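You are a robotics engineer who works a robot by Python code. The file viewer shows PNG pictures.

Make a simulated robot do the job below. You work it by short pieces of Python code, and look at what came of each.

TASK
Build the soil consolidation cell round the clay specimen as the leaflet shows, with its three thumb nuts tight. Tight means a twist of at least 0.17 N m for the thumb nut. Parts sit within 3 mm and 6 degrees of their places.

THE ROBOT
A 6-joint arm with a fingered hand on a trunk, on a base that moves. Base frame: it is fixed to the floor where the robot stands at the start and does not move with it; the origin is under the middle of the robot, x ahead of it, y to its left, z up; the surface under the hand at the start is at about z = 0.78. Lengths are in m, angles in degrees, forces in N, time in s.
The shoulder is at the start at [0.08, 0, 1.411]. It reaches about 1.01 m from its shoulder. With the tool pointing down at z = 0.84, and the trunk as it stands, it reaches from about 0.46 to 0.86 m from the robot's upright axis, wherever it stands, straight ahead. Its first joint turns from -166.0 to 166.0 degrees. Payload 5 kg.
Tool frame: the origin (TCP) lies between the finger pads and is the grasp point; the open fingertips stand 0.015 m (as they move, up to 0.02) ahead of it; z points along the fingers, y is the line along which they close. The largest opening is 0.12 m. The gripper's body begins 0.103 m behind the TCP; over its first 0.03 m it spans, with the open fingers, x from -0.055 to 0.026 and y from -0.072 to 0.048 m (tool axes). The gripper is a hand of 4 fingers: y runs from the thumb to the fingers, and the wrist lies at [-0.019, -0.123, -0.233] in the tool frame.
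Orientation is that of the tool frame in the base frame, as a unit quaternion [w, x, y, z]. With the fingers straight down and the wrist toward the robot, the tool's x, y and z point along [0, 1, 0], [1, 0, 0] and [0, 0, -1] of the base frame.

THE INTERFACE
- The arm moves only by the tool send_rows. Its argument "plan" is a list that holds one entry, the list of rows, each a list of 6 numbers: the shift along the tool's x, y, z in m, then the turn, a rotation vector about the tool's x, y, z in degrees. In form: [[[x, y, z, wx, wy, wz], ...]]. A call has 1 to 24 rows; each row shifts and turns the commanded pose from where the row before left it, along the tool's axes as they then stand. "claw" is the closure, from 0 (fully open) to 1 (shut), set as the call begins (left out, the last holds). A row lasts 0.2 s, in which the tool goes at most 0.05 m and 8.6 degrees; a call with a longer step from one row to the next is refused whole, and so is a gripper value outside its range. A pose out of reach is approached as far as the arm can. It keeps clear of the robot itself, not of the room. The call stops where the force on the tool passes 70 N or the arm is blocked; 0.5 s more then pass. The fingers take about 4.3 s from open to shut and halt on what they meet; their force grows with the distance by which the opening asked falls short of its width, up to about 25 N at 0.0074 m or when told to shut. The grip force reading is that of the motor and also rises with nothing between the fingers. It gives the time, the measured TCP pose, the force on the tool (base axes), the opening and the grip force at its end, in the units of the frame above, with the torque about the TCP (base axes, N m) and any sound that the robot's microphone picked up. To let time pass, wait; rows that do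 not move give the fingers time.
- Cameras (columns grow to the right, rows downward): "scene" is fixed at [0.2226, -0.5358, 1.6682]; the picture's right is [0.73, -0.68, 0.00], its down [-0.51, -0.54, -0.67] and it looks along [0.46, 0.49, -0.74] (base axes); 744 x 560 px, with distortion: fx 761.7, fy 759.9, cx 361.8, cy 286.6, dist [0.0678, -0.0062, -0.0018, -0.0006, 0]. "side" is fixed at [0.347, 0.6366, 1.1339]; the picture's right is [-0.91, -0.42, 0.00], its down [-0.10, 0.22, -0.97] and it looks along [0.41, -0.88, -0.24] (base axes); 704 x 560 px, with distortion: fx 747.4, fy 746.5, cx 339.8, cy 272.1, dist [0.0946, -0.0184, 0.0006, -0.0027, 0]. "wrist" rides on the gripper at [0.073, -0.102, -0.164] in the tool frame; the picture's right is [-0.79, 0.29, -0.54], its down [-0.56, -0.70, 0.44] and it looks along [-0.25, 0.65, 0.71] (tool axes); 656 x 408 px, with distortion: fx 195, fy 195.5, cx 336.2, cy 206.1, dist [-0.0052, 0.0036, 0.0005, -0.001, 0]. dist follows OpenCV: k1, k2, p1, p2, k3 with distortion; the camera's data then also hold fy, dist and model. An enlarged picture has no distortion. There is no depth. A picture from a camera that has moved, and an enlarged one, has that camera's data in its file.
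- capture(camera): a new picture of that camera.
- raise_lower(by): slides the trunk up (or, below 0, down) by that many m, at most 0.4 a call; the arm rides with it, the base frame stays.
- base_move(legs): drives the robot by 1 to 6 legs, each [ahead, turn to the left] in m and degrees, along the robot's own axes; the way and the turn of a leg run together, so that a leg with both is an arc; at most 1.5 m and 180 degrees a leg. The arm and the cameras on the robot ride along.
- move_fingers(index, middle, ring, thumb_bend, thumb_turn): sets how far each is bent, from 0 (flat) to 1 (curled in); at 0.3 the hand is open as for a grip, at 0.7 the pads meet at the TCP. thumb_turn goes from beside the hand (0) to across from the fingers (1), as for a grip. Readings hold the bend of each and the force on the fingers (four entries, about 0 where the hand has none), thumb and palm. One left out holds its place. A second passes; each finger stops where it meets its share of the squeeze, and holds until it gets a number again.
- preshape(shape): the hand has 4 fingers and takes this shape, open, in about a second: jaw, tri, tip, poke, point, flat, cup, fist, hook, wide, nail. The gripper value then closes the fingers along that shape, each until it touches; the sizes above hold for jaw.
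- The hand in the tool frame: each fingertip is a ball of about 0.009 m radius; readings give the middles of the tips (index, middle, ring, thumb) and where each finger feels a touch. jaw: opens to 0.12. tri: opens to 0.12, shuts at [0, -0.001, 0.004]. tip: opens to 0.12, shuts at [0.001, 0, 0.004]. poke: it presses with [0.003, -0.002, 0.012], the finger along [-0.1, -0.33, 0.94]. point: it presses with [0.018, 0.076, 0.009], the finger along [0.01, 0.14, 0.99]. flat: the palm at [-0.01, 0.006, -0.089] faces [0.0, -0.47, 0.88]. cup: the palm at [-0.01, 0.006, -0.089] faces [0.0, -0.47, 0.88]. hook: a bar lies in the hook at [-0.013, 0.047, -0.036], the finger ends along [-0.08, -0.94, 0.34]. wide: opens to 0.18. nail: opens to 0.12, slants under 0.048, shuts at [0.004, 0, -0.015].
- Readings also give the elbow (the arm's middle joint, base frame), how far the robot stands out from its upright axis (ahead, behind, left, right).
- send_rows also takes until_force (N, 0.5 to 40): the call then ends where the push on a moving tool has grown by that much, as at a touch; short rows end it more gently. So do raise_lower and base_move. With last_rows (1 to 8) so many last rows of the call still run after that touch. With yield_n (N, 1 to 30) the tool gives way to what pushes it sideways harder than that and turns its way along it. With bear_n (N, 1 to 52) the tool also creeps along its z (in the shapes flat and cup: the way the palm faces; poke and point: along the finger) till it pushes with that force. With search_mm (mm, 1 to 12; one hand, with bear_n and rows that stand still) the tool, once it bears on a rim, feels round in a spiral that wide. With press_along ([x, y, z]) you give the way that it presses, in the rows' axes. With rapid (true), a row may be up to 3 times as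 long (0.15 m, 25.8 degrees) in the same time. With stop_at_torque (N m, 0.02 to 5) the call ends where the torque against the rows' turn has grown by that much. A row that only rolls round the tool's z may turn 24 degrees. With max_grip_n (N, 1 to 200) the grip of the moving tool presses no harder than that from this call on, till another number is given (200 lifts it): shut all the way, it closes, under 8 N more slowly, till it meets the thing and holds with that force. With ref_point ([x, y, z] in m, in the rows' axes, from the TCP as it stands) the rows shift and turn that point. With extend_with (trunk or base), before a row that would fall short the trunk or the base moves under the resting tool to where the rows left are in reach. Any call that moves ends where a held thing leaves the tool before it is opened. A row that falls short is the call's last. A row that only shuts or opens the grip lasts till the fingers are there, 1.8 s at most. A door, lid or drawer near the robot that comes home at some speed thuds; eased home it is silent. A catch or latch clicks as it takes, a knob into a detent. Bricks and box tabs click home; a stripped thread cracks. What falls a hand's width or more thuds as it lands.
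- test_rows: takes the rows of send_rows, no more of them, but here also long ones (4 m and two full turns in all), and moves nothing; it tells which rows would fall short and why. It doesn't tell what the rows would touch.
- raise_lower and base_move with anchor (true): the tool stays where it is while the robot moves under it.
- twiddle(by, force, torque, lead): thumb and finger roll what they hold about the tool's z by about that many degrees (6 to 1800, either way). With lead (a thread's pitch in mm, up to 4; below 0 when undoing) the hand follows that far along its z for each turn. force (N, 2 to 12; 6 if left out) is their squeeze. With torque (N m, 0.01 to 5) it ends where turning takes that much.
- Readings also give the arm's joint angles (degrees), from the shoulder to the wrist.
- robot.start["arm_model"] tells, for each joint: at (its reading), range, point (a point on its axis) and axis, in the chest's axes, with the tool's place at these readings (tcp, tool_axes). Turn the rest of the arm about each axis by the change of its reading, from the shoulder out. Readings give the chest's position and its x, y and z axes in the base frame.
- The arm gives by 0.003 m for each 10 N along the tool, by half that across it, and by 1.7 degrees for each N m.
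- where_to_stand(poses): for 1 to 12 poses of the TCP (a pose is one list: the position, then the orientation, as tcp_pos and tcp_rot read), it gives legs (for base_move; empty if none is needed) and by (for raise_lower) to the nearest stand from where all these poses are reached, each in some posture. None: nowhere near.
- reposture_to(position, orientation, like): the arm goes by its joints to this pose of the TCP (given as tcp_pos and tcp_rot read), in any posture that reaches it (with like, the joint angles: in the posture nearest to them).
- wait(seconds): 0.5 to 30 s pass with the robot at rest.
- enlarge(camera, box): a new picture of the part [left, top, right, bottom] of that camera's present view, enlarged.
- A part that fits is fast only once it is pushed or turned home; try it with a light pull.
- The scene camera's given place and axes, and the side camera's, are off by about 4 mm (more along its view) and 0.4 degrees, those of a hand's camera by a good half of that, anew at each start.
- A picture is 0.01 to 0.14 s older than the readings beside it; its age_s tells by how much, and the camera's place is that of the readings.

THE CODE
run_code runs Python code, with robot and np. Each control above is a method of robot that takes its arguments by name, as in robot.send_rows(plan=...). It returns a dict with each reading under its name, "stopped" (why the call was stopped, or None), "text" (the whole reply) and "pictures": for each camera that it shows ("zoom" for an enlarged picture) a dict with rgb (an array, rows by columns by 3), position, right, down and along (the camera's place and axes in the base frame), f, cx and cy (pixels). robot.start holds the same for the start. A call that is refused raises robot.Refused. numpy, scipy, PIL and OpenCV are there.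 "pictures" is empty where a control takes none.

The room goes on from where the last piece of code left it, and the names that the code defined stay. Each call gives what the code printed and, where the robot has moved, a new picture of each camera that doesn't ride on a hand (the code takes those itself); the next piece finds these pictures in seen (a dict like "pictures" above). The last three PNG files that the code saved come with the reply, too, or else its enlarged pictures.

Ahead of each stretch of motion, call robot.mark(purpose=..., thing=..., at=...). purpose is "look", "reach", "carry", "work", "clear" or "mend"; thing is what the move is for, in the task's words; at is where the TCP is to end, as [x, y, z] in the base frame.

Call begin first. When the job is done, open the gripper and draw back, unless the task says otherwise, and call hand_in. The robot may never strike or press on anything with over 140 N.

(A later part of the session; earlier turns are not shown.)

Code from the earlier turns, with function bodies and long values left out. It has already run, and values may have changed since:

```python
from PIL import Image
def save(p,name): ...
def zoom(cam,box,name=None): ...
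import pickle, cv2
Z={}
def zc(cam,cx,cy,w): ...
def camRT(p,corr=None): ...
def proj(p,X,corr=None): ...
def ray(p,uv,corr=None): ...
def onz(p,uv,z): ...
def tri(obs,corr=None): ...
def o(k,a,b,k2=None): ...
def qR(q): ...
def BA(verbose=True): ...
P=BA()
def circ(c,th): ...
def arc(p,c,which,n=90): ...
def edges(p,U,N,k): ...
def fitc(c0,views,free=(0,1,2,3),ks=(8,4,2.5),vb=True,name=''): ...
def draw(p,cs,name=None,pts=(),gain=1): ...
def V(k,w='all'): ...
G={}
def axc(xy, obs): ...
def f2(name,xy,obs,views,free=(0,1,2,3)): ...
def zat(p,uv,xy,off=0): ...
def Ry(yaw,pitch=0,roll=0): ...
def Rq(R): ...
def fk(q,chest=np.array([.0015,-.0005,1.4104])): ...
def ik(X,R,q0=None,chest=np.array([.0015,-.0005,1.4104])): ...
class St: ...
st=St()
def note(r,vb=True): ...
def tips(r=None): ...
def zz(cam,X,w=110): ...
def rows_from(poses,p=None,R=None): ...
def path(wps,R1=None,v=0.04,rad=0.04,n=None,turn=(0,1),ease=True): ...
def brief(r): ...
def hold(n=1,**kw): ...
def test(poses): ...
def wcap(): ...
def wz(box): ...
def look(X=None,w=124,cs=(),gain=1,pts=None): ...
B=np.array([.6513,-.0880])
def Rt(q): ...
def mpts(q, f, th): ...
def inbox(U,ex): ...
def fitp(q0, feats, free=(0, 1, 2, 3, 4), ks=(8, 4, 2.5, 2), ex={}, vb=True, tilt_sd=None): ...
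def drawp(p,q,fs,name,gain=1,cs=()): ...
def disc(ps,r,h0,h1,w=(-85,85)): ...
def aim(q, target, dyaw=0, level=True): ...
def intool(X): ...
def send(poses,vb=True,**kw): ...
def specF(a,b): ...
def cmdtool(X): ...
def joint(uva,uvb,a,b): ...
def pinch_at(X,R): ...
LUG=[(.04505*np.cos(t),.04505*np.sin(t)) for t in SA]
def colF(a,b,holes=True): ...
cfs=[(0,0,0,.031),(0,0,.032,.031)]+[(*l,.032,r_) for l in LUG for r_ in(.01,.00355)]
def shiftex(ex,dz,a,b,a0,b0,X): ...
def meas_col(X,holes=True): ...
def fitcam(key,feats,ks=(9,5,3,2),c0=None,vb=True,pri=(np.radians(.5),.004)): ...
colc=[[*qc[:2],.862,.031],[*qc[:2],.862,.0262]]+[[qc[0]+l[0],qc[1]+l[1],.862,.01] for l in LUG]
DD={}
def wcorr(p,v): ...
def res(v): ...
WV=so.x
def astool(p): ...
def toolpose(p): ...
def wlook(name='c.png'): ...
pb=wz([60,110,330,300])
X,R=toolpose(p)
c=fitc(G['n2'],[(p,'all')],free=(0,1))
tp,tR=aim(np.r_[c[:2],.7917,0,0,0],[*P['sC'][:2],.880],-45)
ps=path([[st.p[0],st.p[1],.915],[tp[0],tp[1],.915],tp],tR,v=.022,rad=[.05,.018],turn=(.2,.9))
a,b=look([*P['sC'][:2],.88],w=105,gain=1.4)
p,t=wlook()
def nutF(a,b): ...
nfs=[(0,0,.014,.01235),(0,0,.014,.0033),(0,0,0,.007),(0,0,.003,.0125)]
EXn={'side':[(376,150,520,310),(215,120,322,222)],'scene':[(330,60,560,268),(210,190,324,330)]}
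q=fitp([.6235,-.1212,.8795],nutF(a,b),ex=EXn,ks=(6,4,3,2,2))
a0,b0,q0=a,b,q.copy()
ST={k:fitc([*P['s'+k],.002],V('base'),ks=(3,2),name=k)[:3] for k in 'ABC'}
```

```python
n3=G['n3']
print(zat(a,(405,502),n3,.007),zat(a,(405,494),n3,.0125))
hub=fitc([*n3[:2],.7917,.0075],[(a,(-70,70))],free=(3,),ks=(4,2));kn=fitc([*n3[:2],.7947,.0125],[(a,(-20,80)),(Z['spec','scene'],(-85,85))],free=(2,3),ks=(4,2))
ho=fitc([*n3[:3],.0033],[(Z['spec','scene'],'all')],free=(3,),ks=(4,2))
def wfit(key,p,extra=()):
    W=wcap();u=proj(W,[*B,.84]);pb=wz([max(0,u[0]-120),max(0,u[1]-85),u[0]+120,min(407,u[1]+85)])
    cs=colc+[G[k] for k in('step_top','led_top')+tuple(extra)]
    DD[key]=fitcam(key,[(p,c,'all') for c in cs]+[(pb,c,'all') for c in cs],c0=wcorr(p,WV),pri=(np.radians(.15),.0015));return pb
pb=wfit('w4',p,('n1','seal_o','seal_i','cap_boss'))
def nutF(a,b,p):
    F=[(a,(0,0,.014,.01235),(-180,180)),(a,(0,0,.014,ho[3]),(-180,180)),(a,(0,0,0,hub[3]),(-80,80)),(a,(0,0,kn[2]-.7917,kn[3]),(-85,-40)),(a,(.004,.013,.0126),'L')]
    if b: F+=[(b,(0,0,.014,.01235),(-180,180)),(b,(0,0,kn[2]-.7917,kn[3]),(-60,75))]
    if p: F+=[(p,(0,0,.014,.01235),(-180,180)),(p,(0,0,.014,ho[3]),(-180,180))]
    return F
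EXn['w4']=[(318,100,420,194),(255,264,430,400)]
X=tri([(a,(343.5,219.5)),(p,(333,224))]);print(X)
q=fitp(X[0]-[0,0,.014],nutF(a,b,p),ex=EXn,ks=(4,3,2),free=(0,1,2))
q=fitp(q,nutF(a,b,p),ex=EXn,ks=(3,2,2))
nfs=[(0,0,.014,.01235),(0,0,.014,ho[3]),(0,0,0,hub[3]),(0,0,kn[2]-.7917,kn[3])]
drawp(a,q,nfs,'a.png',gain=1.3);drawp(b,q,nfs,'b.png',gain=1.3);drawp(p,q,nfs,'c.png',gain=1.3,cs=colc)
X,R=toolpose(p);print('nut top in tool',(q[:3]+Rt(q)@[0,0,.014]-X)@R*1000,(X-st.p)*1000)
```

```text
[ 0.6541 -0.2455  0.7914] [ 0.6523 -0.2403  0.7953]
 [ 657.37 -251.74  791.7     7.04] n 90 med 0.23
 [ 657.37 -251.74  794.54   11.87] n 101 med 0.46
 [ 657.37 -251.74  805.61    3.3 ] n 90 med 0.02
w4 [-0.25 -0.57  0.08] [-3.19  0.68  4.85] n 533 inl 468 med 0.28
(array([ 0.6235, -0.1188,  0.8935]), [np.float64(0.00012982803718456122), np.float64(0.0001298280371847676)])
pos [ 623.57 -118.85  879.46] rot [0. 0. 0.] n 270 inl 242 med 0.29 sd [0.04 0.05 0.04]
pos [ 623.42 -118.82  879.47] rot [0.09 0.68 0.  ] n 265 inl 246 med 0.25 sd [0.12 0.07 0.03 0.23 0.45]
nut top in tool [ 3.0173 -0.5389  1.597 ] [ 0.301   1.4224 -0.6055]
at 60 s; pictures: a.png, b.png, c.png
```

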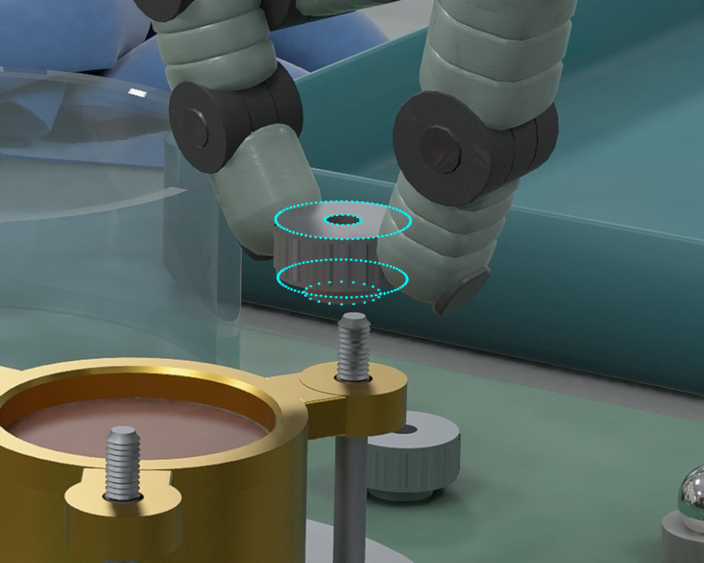

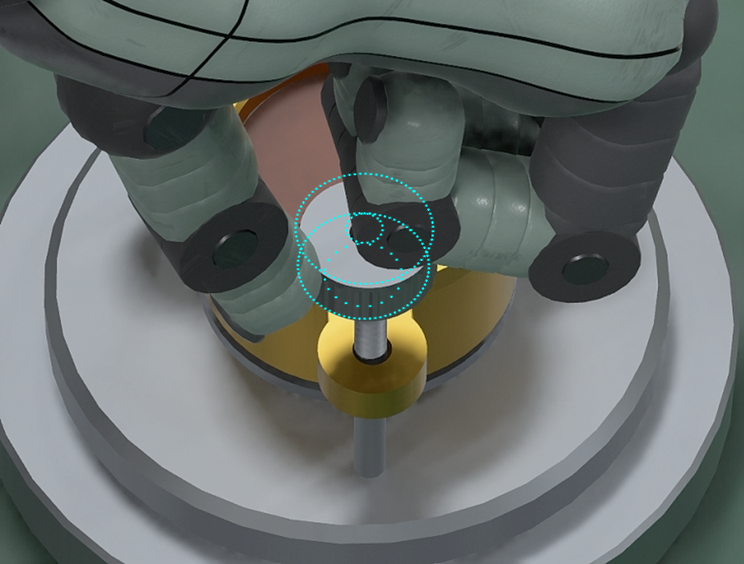

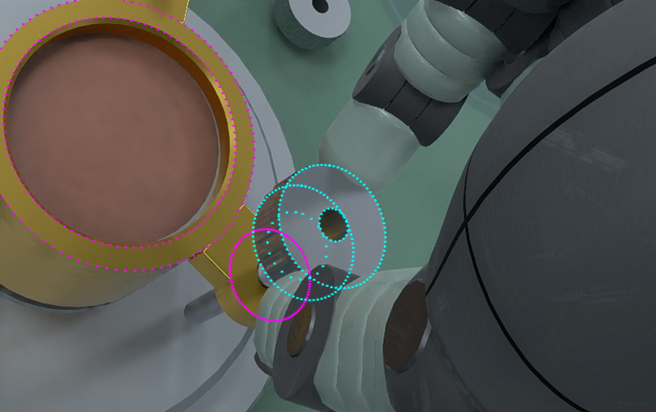

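```python
def crop(p,X,name,q=None,fs=(),hw=(110,85),s=4,gain=1.3):
    u=np.round(proj(p,X)).astype(int);l,t=u[0]-hw[0],u[1]-hw[1]
    im=(255*(p['rgb']/255.)**(1/gain)).astype(np.uint8)
    im=cv2.warpAffine(im,np.array([[s,0,-l*s],[0,s,-t*s]],float),(2*hw[0]*s,2*hw[1]*s),flags=cv2.INTER_CUBIC)
    for f in fs:
        for v in proj(p,mpts(q,f,np.linspace(0,2*np.pi,50))): cv2.circle(im,tuple(int(round(x)) for x in (v-[l,t])*s),1,(0,255,255),-1)
    if name: Image.fromarray(im).save(name)
    return im
crop(b,q[:3]+[0,0,.01],'b.png',q,nfs[:2]);crop(a,q[:3]+[0,0,.005],'a.png',q,nfs[:3]);crop(p,q[:3]+[0,0,.01],'c.png',q,nfs[:2])
```

```text
at 60 s; pictures: b.png, a.png, c.png
```

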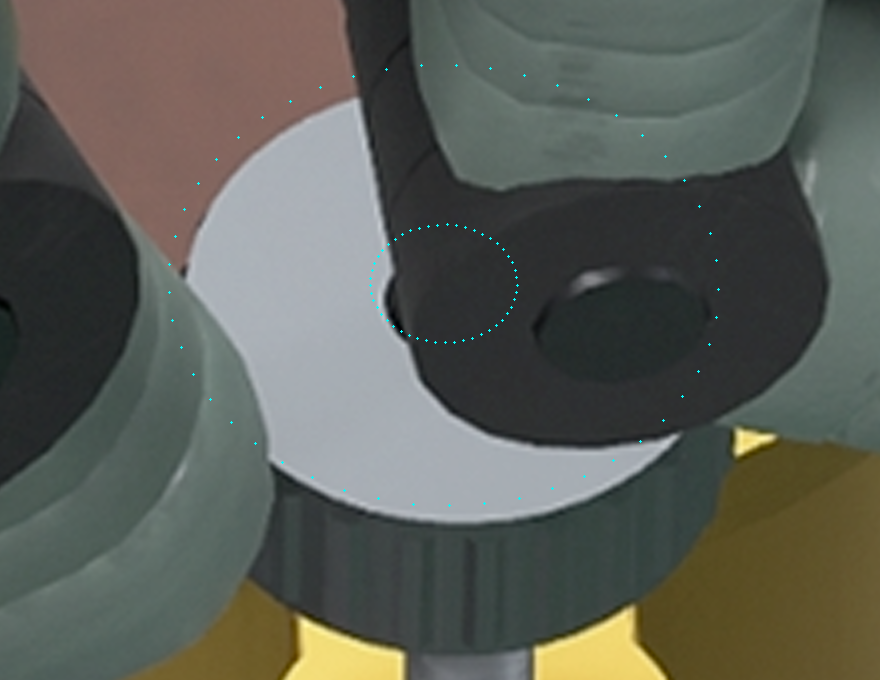

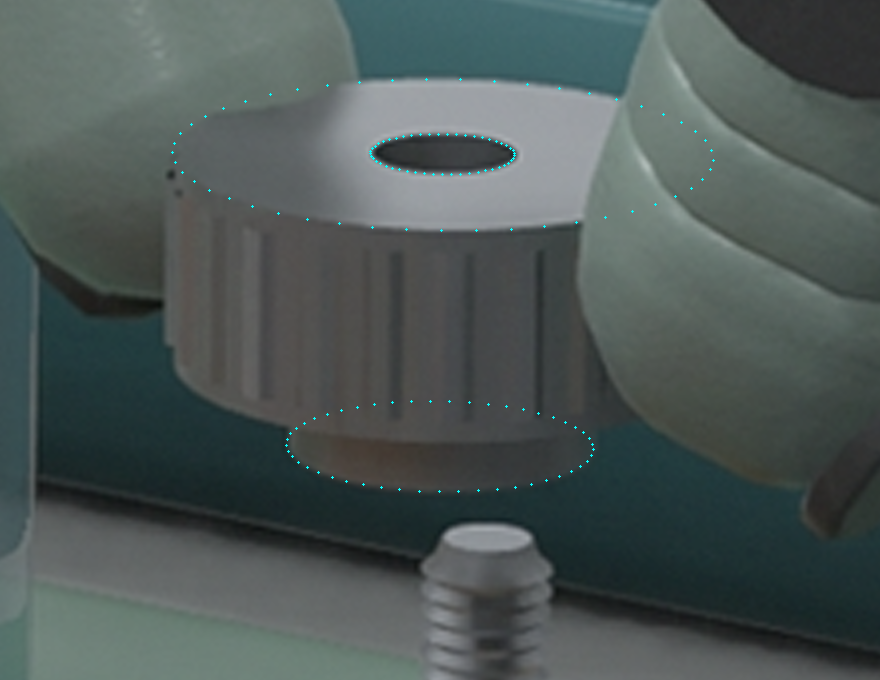

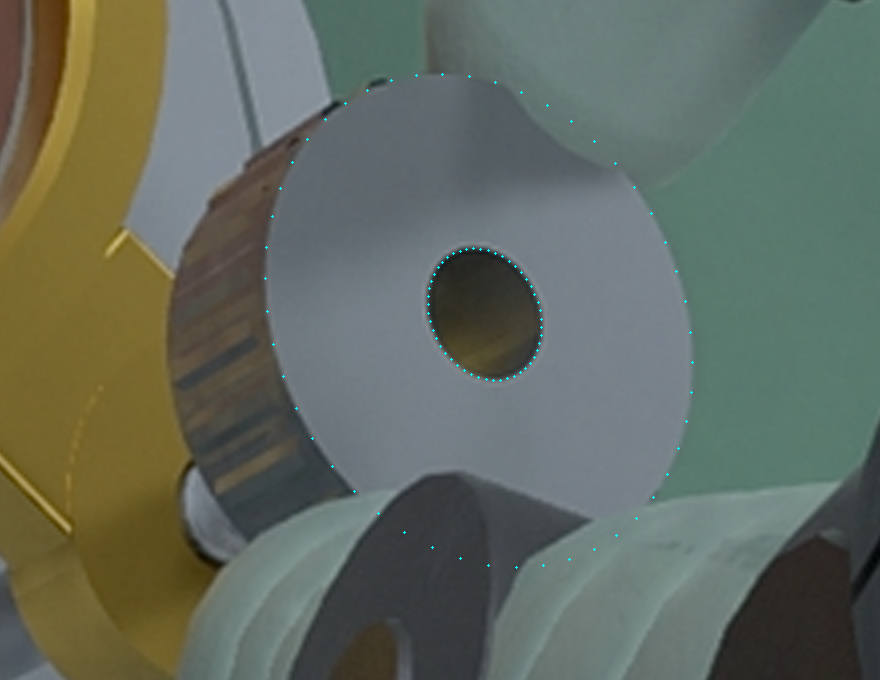

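```python
kn=np.r_[n3[:2],.7952,.01235];nfs[3]=(0,0,.0035,.01235)
def meas_nut(X,S,ks=(7,5,3,2)):
    a,b=zz('side',[*S[:2],.88],115),zz('scene',[*S[:2],.88],105)
    ex=shiftex(EXn,np.array(X)-q0[:3],a,b,a0,b0,q0[:3])
    q=fitp(X,nutF(a,b,None),ex=ex,ks=ks,free=(0,1,2));ex=shiftex(EXn,q[:3]-q0[:3],a,b,a0,b0,q0[:3])
    q2=fitp(q,nutF(a,b,None),ex=ex,ks=(3,2,2))
    drawp(a,q2,nfs,'a.png',gain=1.3);drawp(b,q2,nfs,'b.png',gain=1.3);return q,q2
q0=np.r_[tri([(a,(343.5,219.5)),(b,(369,232.5))])[0]-[0,0,.014],0,0,0]
q,q2=meas_nut(q0[:3],ST['C'],ks=(3,2,2))
tp,tR=aim(q,[*ST['C'][:2],.8755],level=False)
r=send(path([tp],tR,v=.002)+[(tp,tR)])
q,q2=meas_nut([*ST['C'][:2],.8755],ST['C'])
```

```text
pos [ 623.75 -119.63  879.23] rot [0. 0. 0.] n 270 inl 201 med 0.47 sd [0.05 0.04 0.03]
pos [ 624.07 -119.41  879.27] rot [ 1.12 -1.62  0.  ] n 275 inl 207 med 0.46 sd [0.11 0.08 0.03 0.29 0.49]
clock: 61.8; tcp_pos: [0.622, -0.1262, 0.8936]; wrist_force: [0.1, 0.9, -1.0]; ft_torque: [0.01, -0.02, 0.04]; opening: 0.0201; gripper_force: 3.3; finger forces: [3.4, 0.1, 0.2, 0.0, 3.3, 0.1]; fingertips: [[0.0026, 0.0175, 0.005], [-0.0106, -0.0043, -0.0648], [-0.033, -0.0073, -0.0736], [-0.0001, -0.021, 0.0037]]; touch: [[0.0032, 0.0114, 0.005], -, -, [0.0009, -0.0134, 0.0032]]; joint angles: [12.3, 10.0, 0.0, 105.2, -7.8, -79.1, 11.6]; joints allow a turn about the tool's z of: [80.0, -120.0]; chest position: [0.0015, -0.0003, 1.4104]
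  err mm [ 1.24 -0.17  1.63] deg [-0.18  0.29  0.09] stopped None
pos [ 622.05 -124.11  876.12] rot [0. 0. 0.] n 267 inl 188 med 0.38 sd [0.05 0.04 0.03]
pos [ 622.36 -123.91  876.17] rot [ 1.11 -1.66  0.  ] n 269 inl 196 med 0.49 sd [0.11 0.08 0.03 0.3  0.48]
at 62 s; pictures: scene, side, a.png, b.png
```

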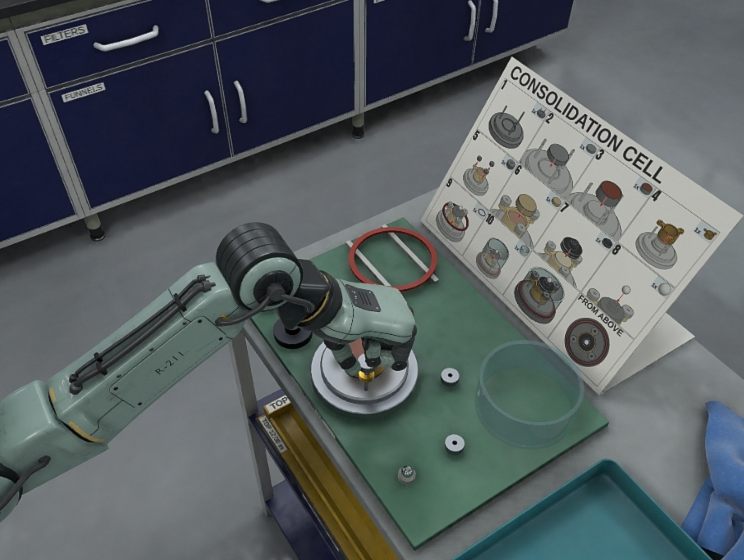

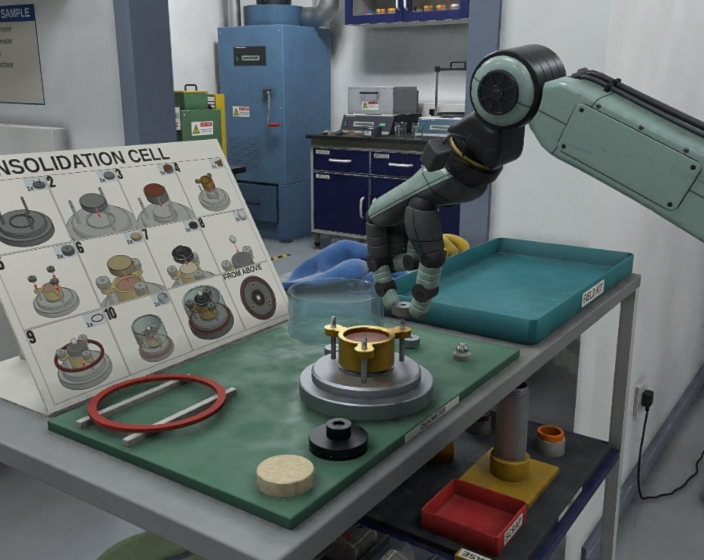

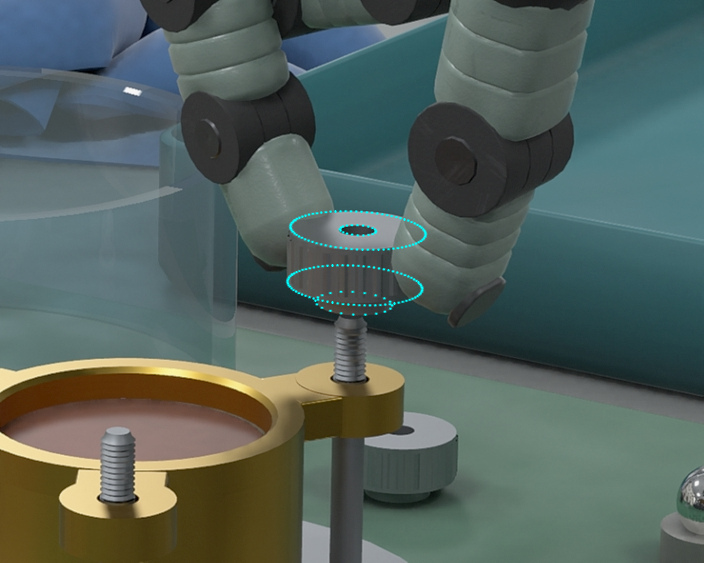

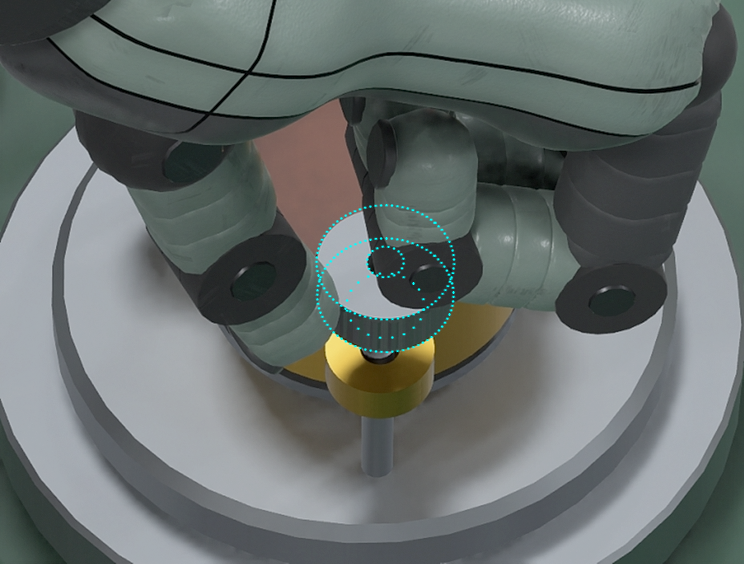

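```python
S=ST['C']
d=np.r_[(S[:2]-q[:2])*.65,-.0012]
r=send([(st.p+d*.6,st.R),(st.p+d,st.R)])
q,q2=meas_nut(q[:3]+d,S)
```

```text
clock: 62.7; tcp_pos: [0.6207, -0.127, 0.8909]; wrist_force: [0.6, 0.5, -0.6]; ft_torque: [-0.02, 0.0, 0.01]; opening: 0.0201; gripper_force: 4.0; finger forces: [3.3, 0.0, 0.1, 0.0, 3.3, 0.1]; fingertips: [[0.0026, 0.0175, 0.005], [-0.0106, -0.0043, -0.0648], [-0.033, -0.0073, -0.0736], [-0.0001, -0.021, 0.0037]]; touch: [[0.0031, 0.0106, 0.0048], -, -, [0.0026, -0.0134, 0.004]]; joint angles: [12.2, 9.8, 0.0, 105.1, -7.9, -78.9, 11.7]; joints allow a turn about the tool's z of: [80.0, -120.0]; chest position: [0.0015, -0.0002, 1.4104]
  err mm [-0.04 -2.06  0.13] deg [-0.12  0.19  0.09] stopped None
pos [ 621.55 -123.27  874.73] rot [0. 0. 0.] n 262 inl 181 med 0.45 sd [0.06 0.05 0.03]
pos [ 621.89 -123.05  874.77] rot [ 1.15 -1.68  0.  ] n 265 inl 196 med 0.5 sd [0.12 0.08 0.03 0.32 0.53]
at 63 s; pictures: scene, side, a.png, b.png
```

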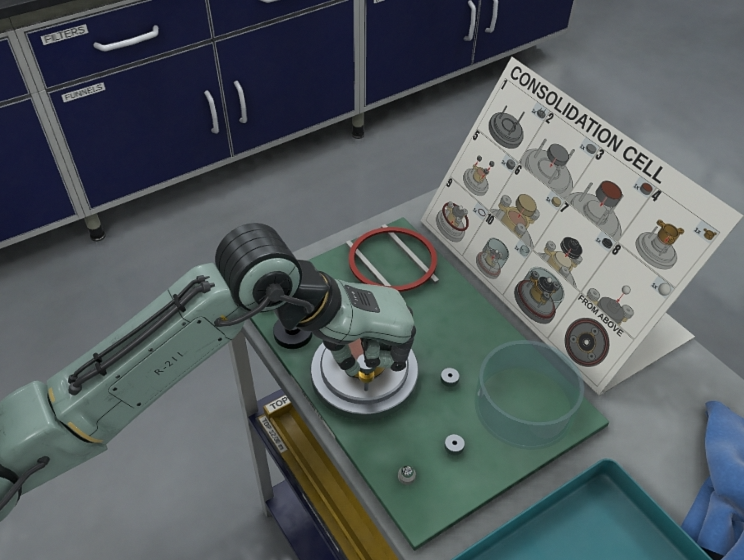

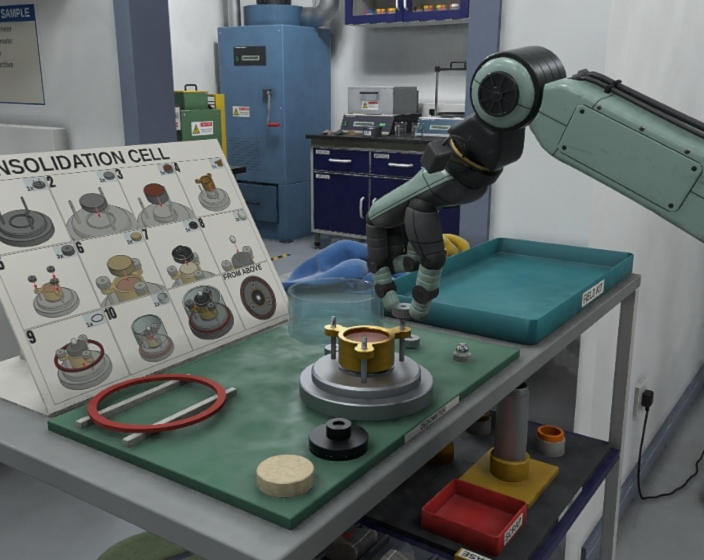

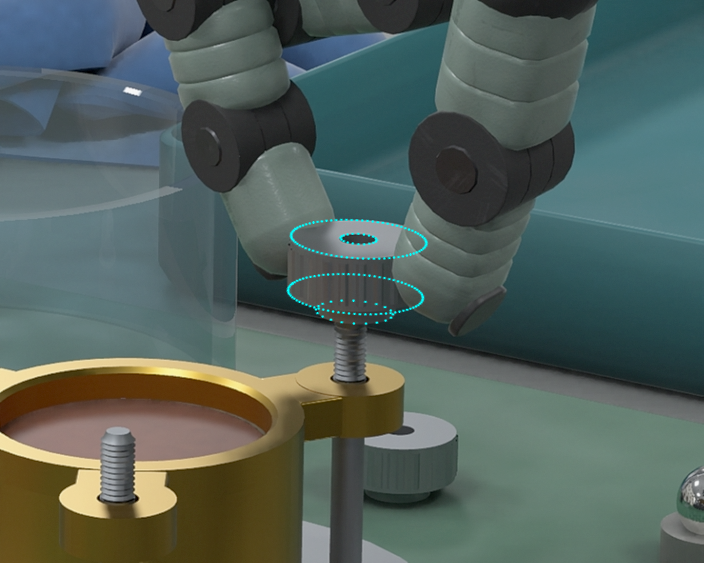

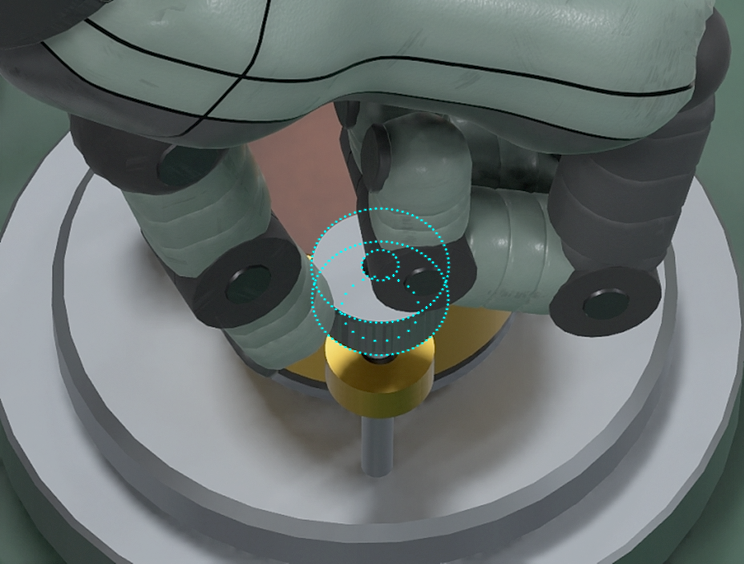

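```python
d=np.r_[.0004,.0006,-.0002]
r=send([(st.p+d-[0,0,.0005*i],st.R) for i in range(7)]+[(st.p+d-[0,0,.003],st.R)]*2,until_force=2)
q,q2=meas_nut([*S[:2],.8725],S)
```

```text
clock: 64.6; tcp_pos: [0.6205, -0.1246, 0.8886]; wrist_force: [0.1, 0.3, -0.3]; mean force: [-0.31, -0.01, -0.71]; ft_torque: [0.01, 0.01, 0.01]; opening: 0.0201; gripper_force: 3.4; finger forces: [3.1, 0.0, 0.0, 0.0, 3.1, 0.0]; fingertips: [[0.0007, 0.0176, 0.005], [-0.0116, -0.0037, -0.0639], [-0.0329, -0.0075, -0.0737], [0.0003, -0.0209, 0.004]]; touch: [[0.0032, 0.0112, 0.0052], -, -, [0.0024, -0.0132, 0.0042]]; joint angles: [12.1, 9.6, 0.0, 104.8, -8.0, -78.4, 11.8]; joints allow a turn about the tool's z of: [80.0, -120.0]; chest position: [0.0015, -0.0003, 1.4104]
  err mm [-0.64 -0.26  1.03] deg [-0.28  0.23 -0.  ] stopped None
pos [ 621.61 -122.36  871.17] rot [0. 0. 0.] n 240 inl 184 med 0.33 sd [0.05 0.04 0.03]
pos [ 621.67 -122.2   871.16] rot [ 0.85 -0.32  0.  ] n 264 inl 206 med 0.36 sd [0.12 0.08 0.03 0.32 0.51]
at 65 s; pictures: scene, side, a.png, b.png
```

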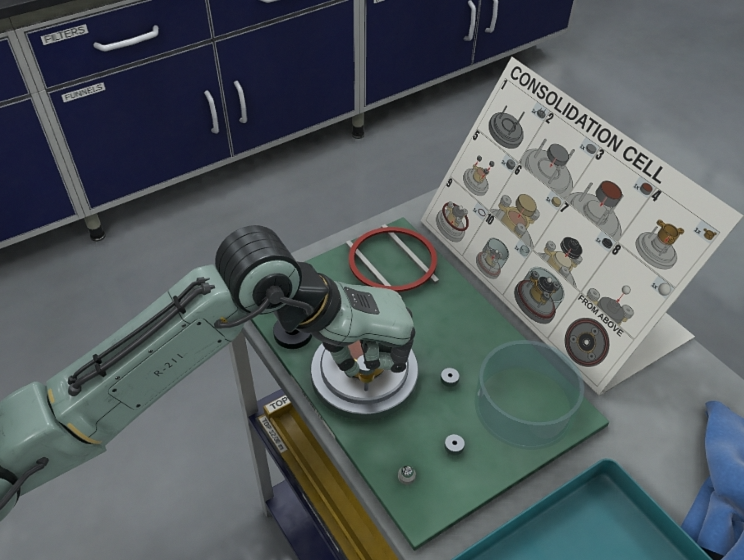

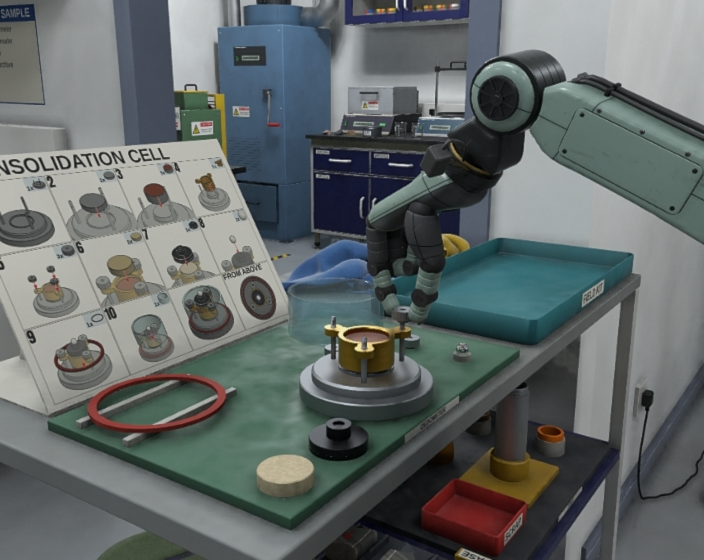

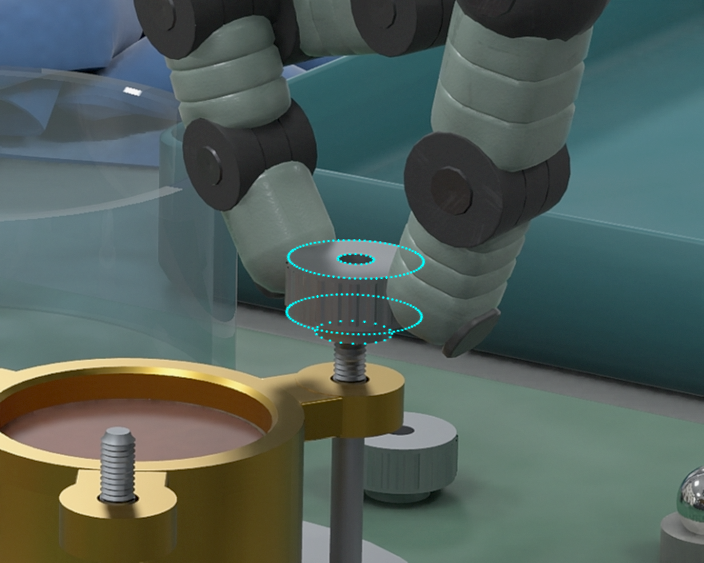

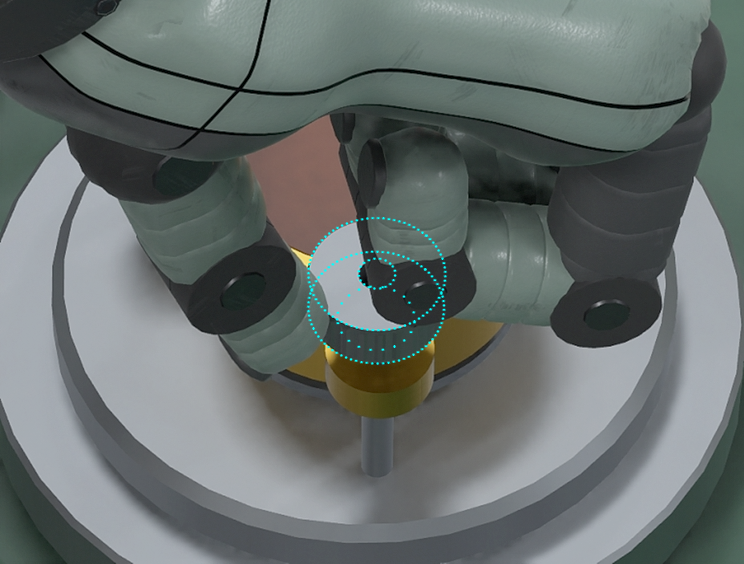

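```python
d=np.r_[.0002,0,-.0005]
r=send([(st.p+d-[0,0,.0005*i],st.R) for i in range(12)],until_force=2)
q,q2=meas_nut([*S[:2],.8712+st.p[2]-.8876],S)
```

```text
clock: 67.3; tcp_pos: [0.6224, -0.1251, 0.8817]; wrist_force: [-0.1, 0.6, 1.0]; ft_torque: [0.0, -0.02, -0.02]; opening: 0.0194; gripper_force: 3.5; finger forces: [2.9, 0.0, 0.1, 0.0, 3.5, 0.0]; fingertips: [[0.0007, 0.0176, 0.005], [-0.0116, -0.0037, -0.0639], [-0.0329, -0.0075, -0.0737], [-0.0002, -0.0215, 0.004]]; touch: [[0.0031, 0.0106, 0.0056], -, -, [0.0018, -0.0121, 0.0036]]; joint angles: [12.1, 9.4, 0.0, 104.0, -8.0, -77.4, 12.0]; joints allow a turn about the tool's z of: [90.0, -130.0]; chest position: [0.0013, -0.0001, 1.4104]
  err mm [ 1.06 -0.76  0.13] deg [-0.22  0.13  0.09] stopped None
pos [ 622.24 -122.24  865.86] rot [0. 0. 0.] n 244 inl 189 med 0.29 sd [0.05 0.04 0.03]
pos [ 622.45 -122.16  865.87] rot [ 0.4  -1.07  0.  ] n 274 inl 196 med 0.33 sd [0.1  0.07 0.03 0.28 0.42]
at 67 s; pictures: scene, side, a.png, b.png
```

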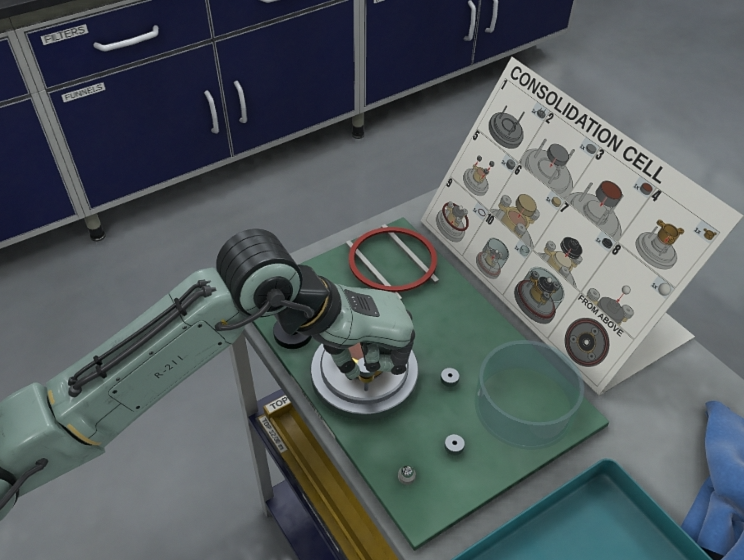

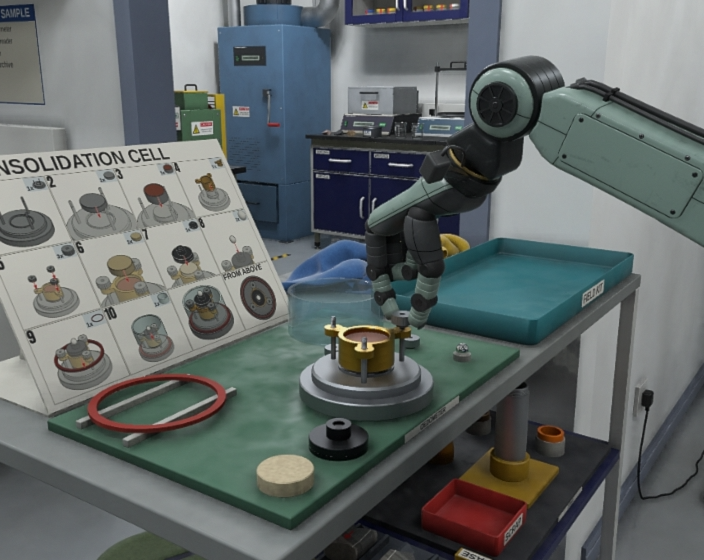

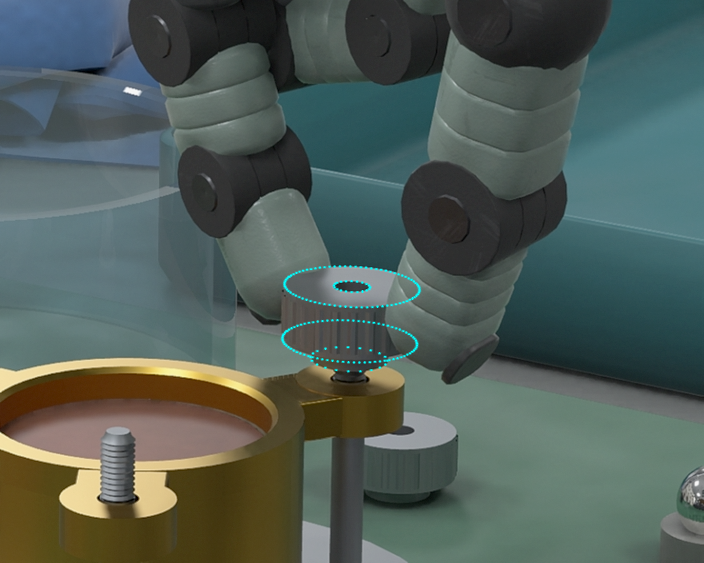

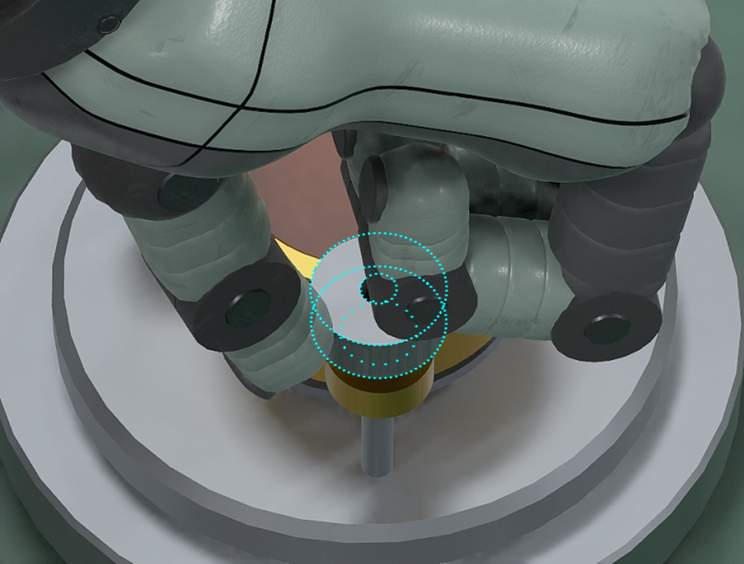

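```python
p,t=wlook(None)
def nut_in_tool(t,z0=.0015):
    X=onz(t,(335,223),z0)
    c=fitc([*X,.0033],[(t,'all')],free=(0,1),ks=(12,8,4,2),vb=False);return c[:3]
nt=nut_in_tool(t,.001);print(nt*1000)
tR=Ry(-40); tp=st.p+st.R@nt-tR@[.0005,-.0005,-.0002]
robot.mark(purpose='work',thing='thumb nut',at=(tp-[0,0,.004]).tolist())
r=send([(st.p,st.R)]*2+path([tp],tR,n=4),claw=.745)
p,t=wlook(None);print(nut_in_tool(t,0)*1000)
r=note(robot.twiddle(by=360,force=6,torque=.22,lead=1))
q,q2=meas_nut([*S[:2],.865],S);p,t=wlook()
```

```text
[ 3.3108 -0.7541  1.    ]
clock: 69.7; tcp_pos: [0.6226, -0.1225, 0.8795]; wrist_force: [-1.4, 0.6, 0.2]; ft_torque: [0.03, -0.03, 0.0]; opening: 0.029; gripper_force: 0.1; finger forces: [0.0, 0.0, 0.0, 0.0, 0.0, 0.0]; fingertips: [[0.0009, 0.024, 0.0055], [-0.0111, -0.0037, -0.0565], [-0.0328, -0.0078, -0.0652], [-0.0006, -0.0261, 0.0031]]; joint angles: [7.7, 10.4, 0.0, 102.5, -18.9, -81.0, 30.0]; joints allow a turn about the tool's z of: [70.0, -150.0]; chest position: [0.0014, -0.0003, 1.4104]
  err mm [ 0.48 -0.77 -0.87] deg [ 0.21  0.1  -0.1 ] stopped None
[ 3.7305 -3.0983  0.    ]
clock: 92.5
tcp_pos: [0.6205, -0.1222, 0.8798]
tcp_rot: [-0.002, 0.906, 0.423, 0.0]
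wrist_force: [0.0, 0.3, 0.2]
mean force: [0.26, -0.34, 0.12]
ft_torque: [-0.06, -0.04, 0.03]
opening: 0.019
gripper_force: 0.0
shape: tip
bend: [0.62, 0.95, 0.97, 0.66, 1.0]
finger forces: [0.1, 0.0, 0.0, 0.0, 0.1, 0.0]
fingertips: [[0.0097, 0.0214, 0.0055], [-0.0109, -0.003, -0.0601], [-0.032, -0.0068, -0.07], [-0.0078, -0.0226, 0.004]]
joint angles: [7.7, 10.3, 0.0, 102.3, -18.9, -80.8, 30.0]
elbow: [0.1898, -0.0159, 1.0152]
trunk travel left (down, up): [-0.69, 0.15]
robot x, y, heading: [-0.0016, 0.0025, -0.1]
stands out: [0.677, 0.296, 0.338, 0.338]
chest position: [0.0015, -0.0003, 1.4104]
chest axes: [[1.0, 0.0, 0.0], [0.0, 1.0, 0.0], [0.0, 0.0, 1.0]]
fingers rolled: 363.0
strokes: 10
pos [ 622.19 -122.13  864.38] rot [0. 0. 0.] n 233 inl 185 med 0.3 sd [0.05 0.05 0.03]
pos [ 622.17 -122.11  864.38] rot [0.09 0.1  0.  ] n 224 inl 188 med 0.26 sd [0.1  0.07 0.03 0.24 0.39]
at 93 s; pictures: scene, side, a.png, b.png, c.png
```

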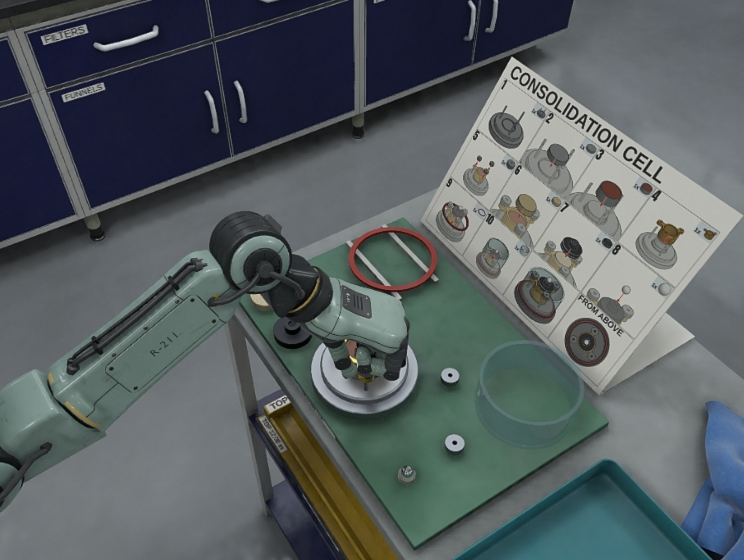

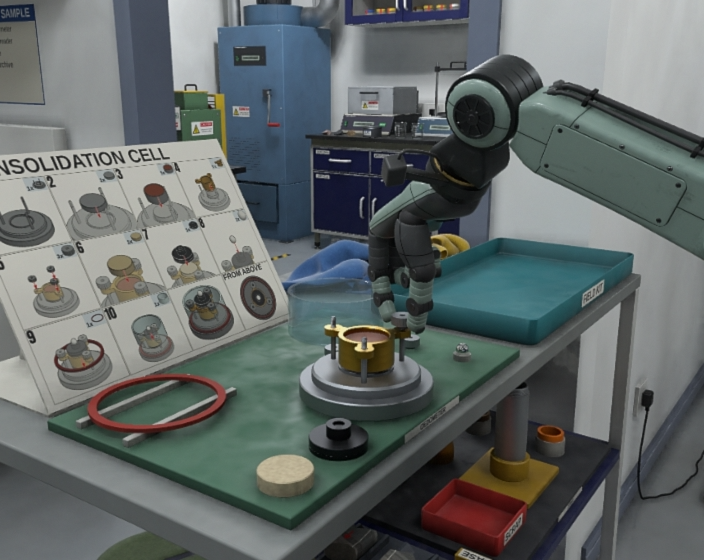

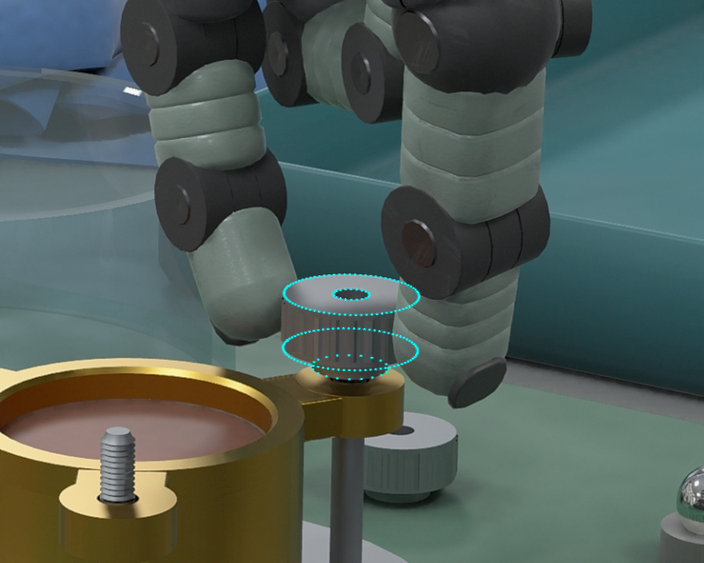

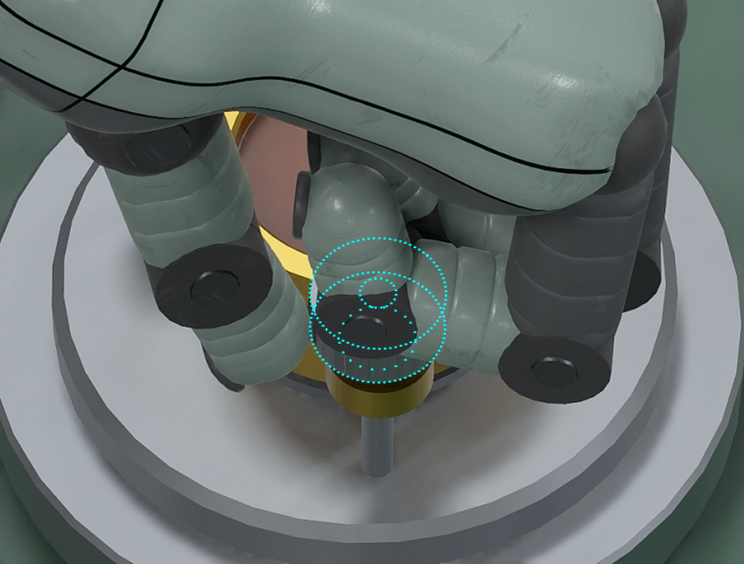

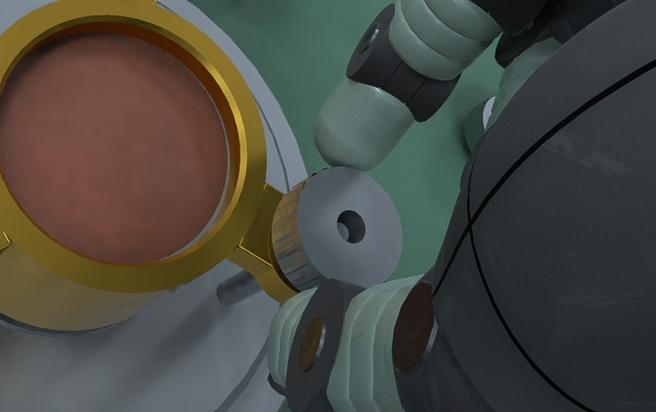

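```python
r=note(robot.twiddle(by=900,force=6,torque=.22,lead=1.5))
q,q2=meas_nut([*S[:2],.862],S);p,t=wlook()
```

```text
clock: 151.8
tcp_pos: [0.623, -0.1226, 0.8752]
tcp_rot: [-0.002, 0.907, 0.422, -0.001]
wrist_force: [0.1, -0.2, 0.9]
mean force: [0.24, 0.16, 0.16]
ft_torque: [0.04, 0.02, -0.01]
opening: 0.0288
gripper_force: 0.0
shape: tip
bend: [0.6, 0.95, 0.96, 0.61, 1.0]
finger forces: [0.1, 0.1, 0.0, 0.0, 0.0, 0.1]
fingertips: [[0.001, 0.0234, 0.0048], [-0.0111, -0.0048, -0.0582], [-0.0324, -0.0087, -0.0663], [0.0007, -0.0242, 0.0038]]
joint angles: [7.7, 10.3, 0.0, 102.0, -18.9, -80.5, 30.1]
elbow: [0.1898, -0.0159, 1.0152]
trunk travel left (down, up): [-0.69, 0.15]
robot x, y, heading: [-0.0016, 0.0025, -0.1]
stands out: [0.674, 0.296, 0.338, 0.338]
chest position: [0.0015, -0.0003, 1.4104]
chest axes: [[1.0, 0.0, 0.0], [0.0, 1.0, 0.0], [0.0, 0.0, 1.0]]
fingers rolled: 900.0
strokes: 23
pos [ 622.22 -122.03  860.83] rot [0. 0. 0.] n 218 inl 162 med 0.31 sd [0.05 0.04 0.03]
pos [ 622.25 -122.01  860.83] rot [ 0.09 -0.15  0.  ] n 223 inl 160 med 0.3 sd [0.11 0.06 0.03 0.25 0.49]
at 152 s; pictures: scene, side, a.png, b.png, c.png
```

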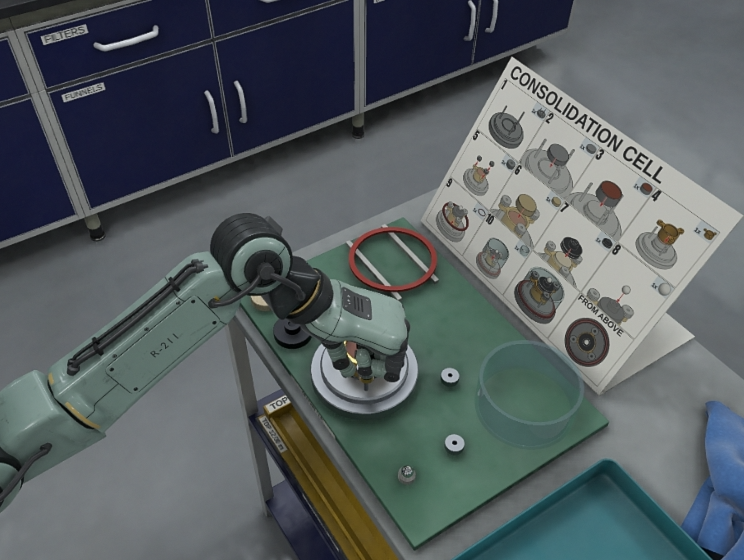

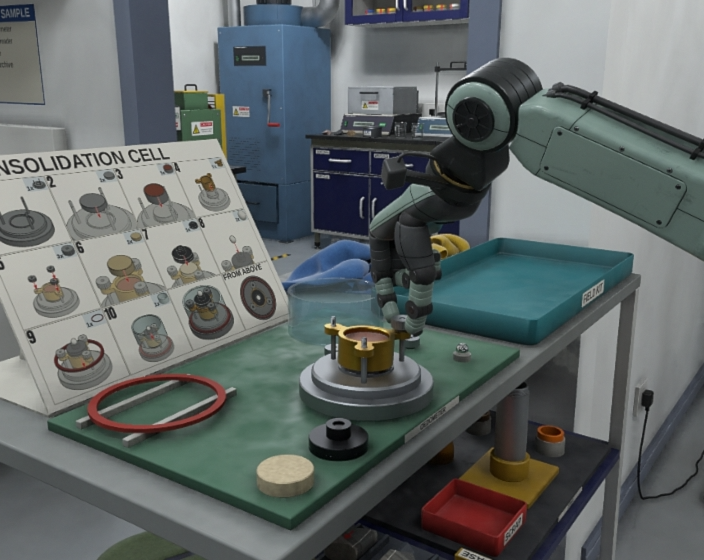

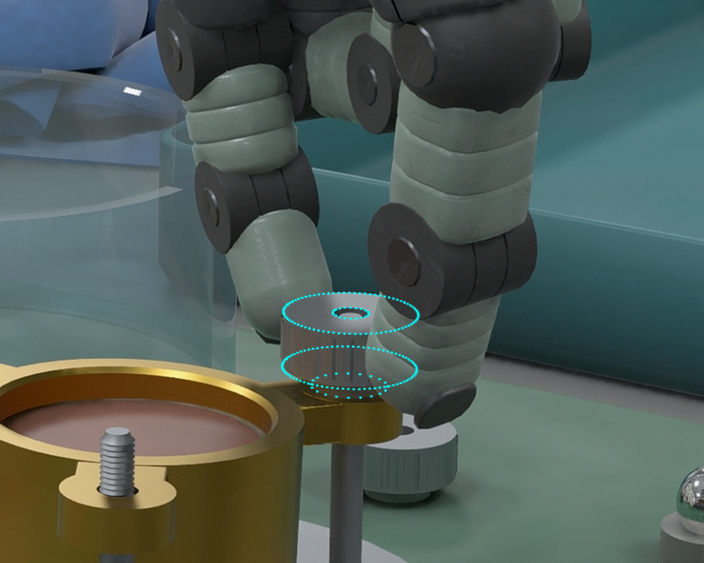

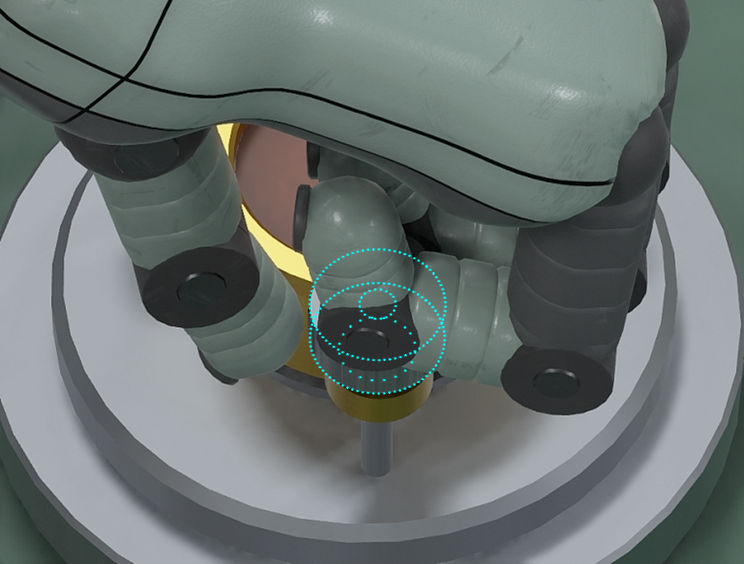

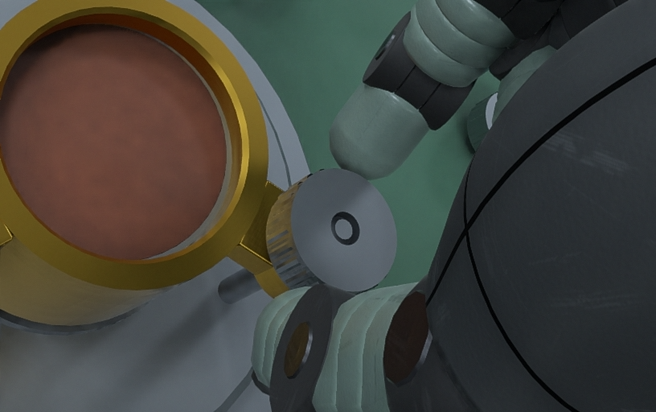

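```python
print(r['stopped'])
st.p=st.p-[0,0,.001+.00375]
def meas_collar(skip=()):
    a2,b2=zz('side',[*B,.85],125),zz('scene',[*B,.85],124)
    F=[(a2,(0,0,0,.031),(-85,85)),(a2,(0,.024,.031),'L'),(a2,(0,.02,.031),'R'),(a2,(0,0,.032,.031),(-180,180)),(a2,(0,0,.032,.0262),(-180,180)),(b2,(0,0,0,.031),(-85,85)),(b2,(0,0,.032,.031),(-180,180)),(b2,(0,0,.032,.0262),(-180,180))]
    for i in range(3):
        F.append((a2,(*LUG[i],.024,.01),(-80,80)))
        if i not in skip: F.append((a2,(*LUG[i],.032,.01),(-180,180)))
    qq=fitp([*B,.830],F,free=range(6),ks=(8,6,4,3,2))
    drawp(a2,qq,cfs[:2],'a.png',gain=1.3,cs=[G['step_top']]);return qq,a2,b2
qq,a2,b2=meas_collar((2,))
crop(zz('side',[*S[:2],.865],100),[*S[:2],.863],'b.png',gain=1.7)
```

```text
None
pos [652.14 -87.38 830.29] rot [ 1.88 -1.37 -0.27] n 503 inl 424 med 0.26 sd [0.05 0.08 0.04 0.04 0.04 0.07]
at 152 s; pictures: a.png, b.png
```

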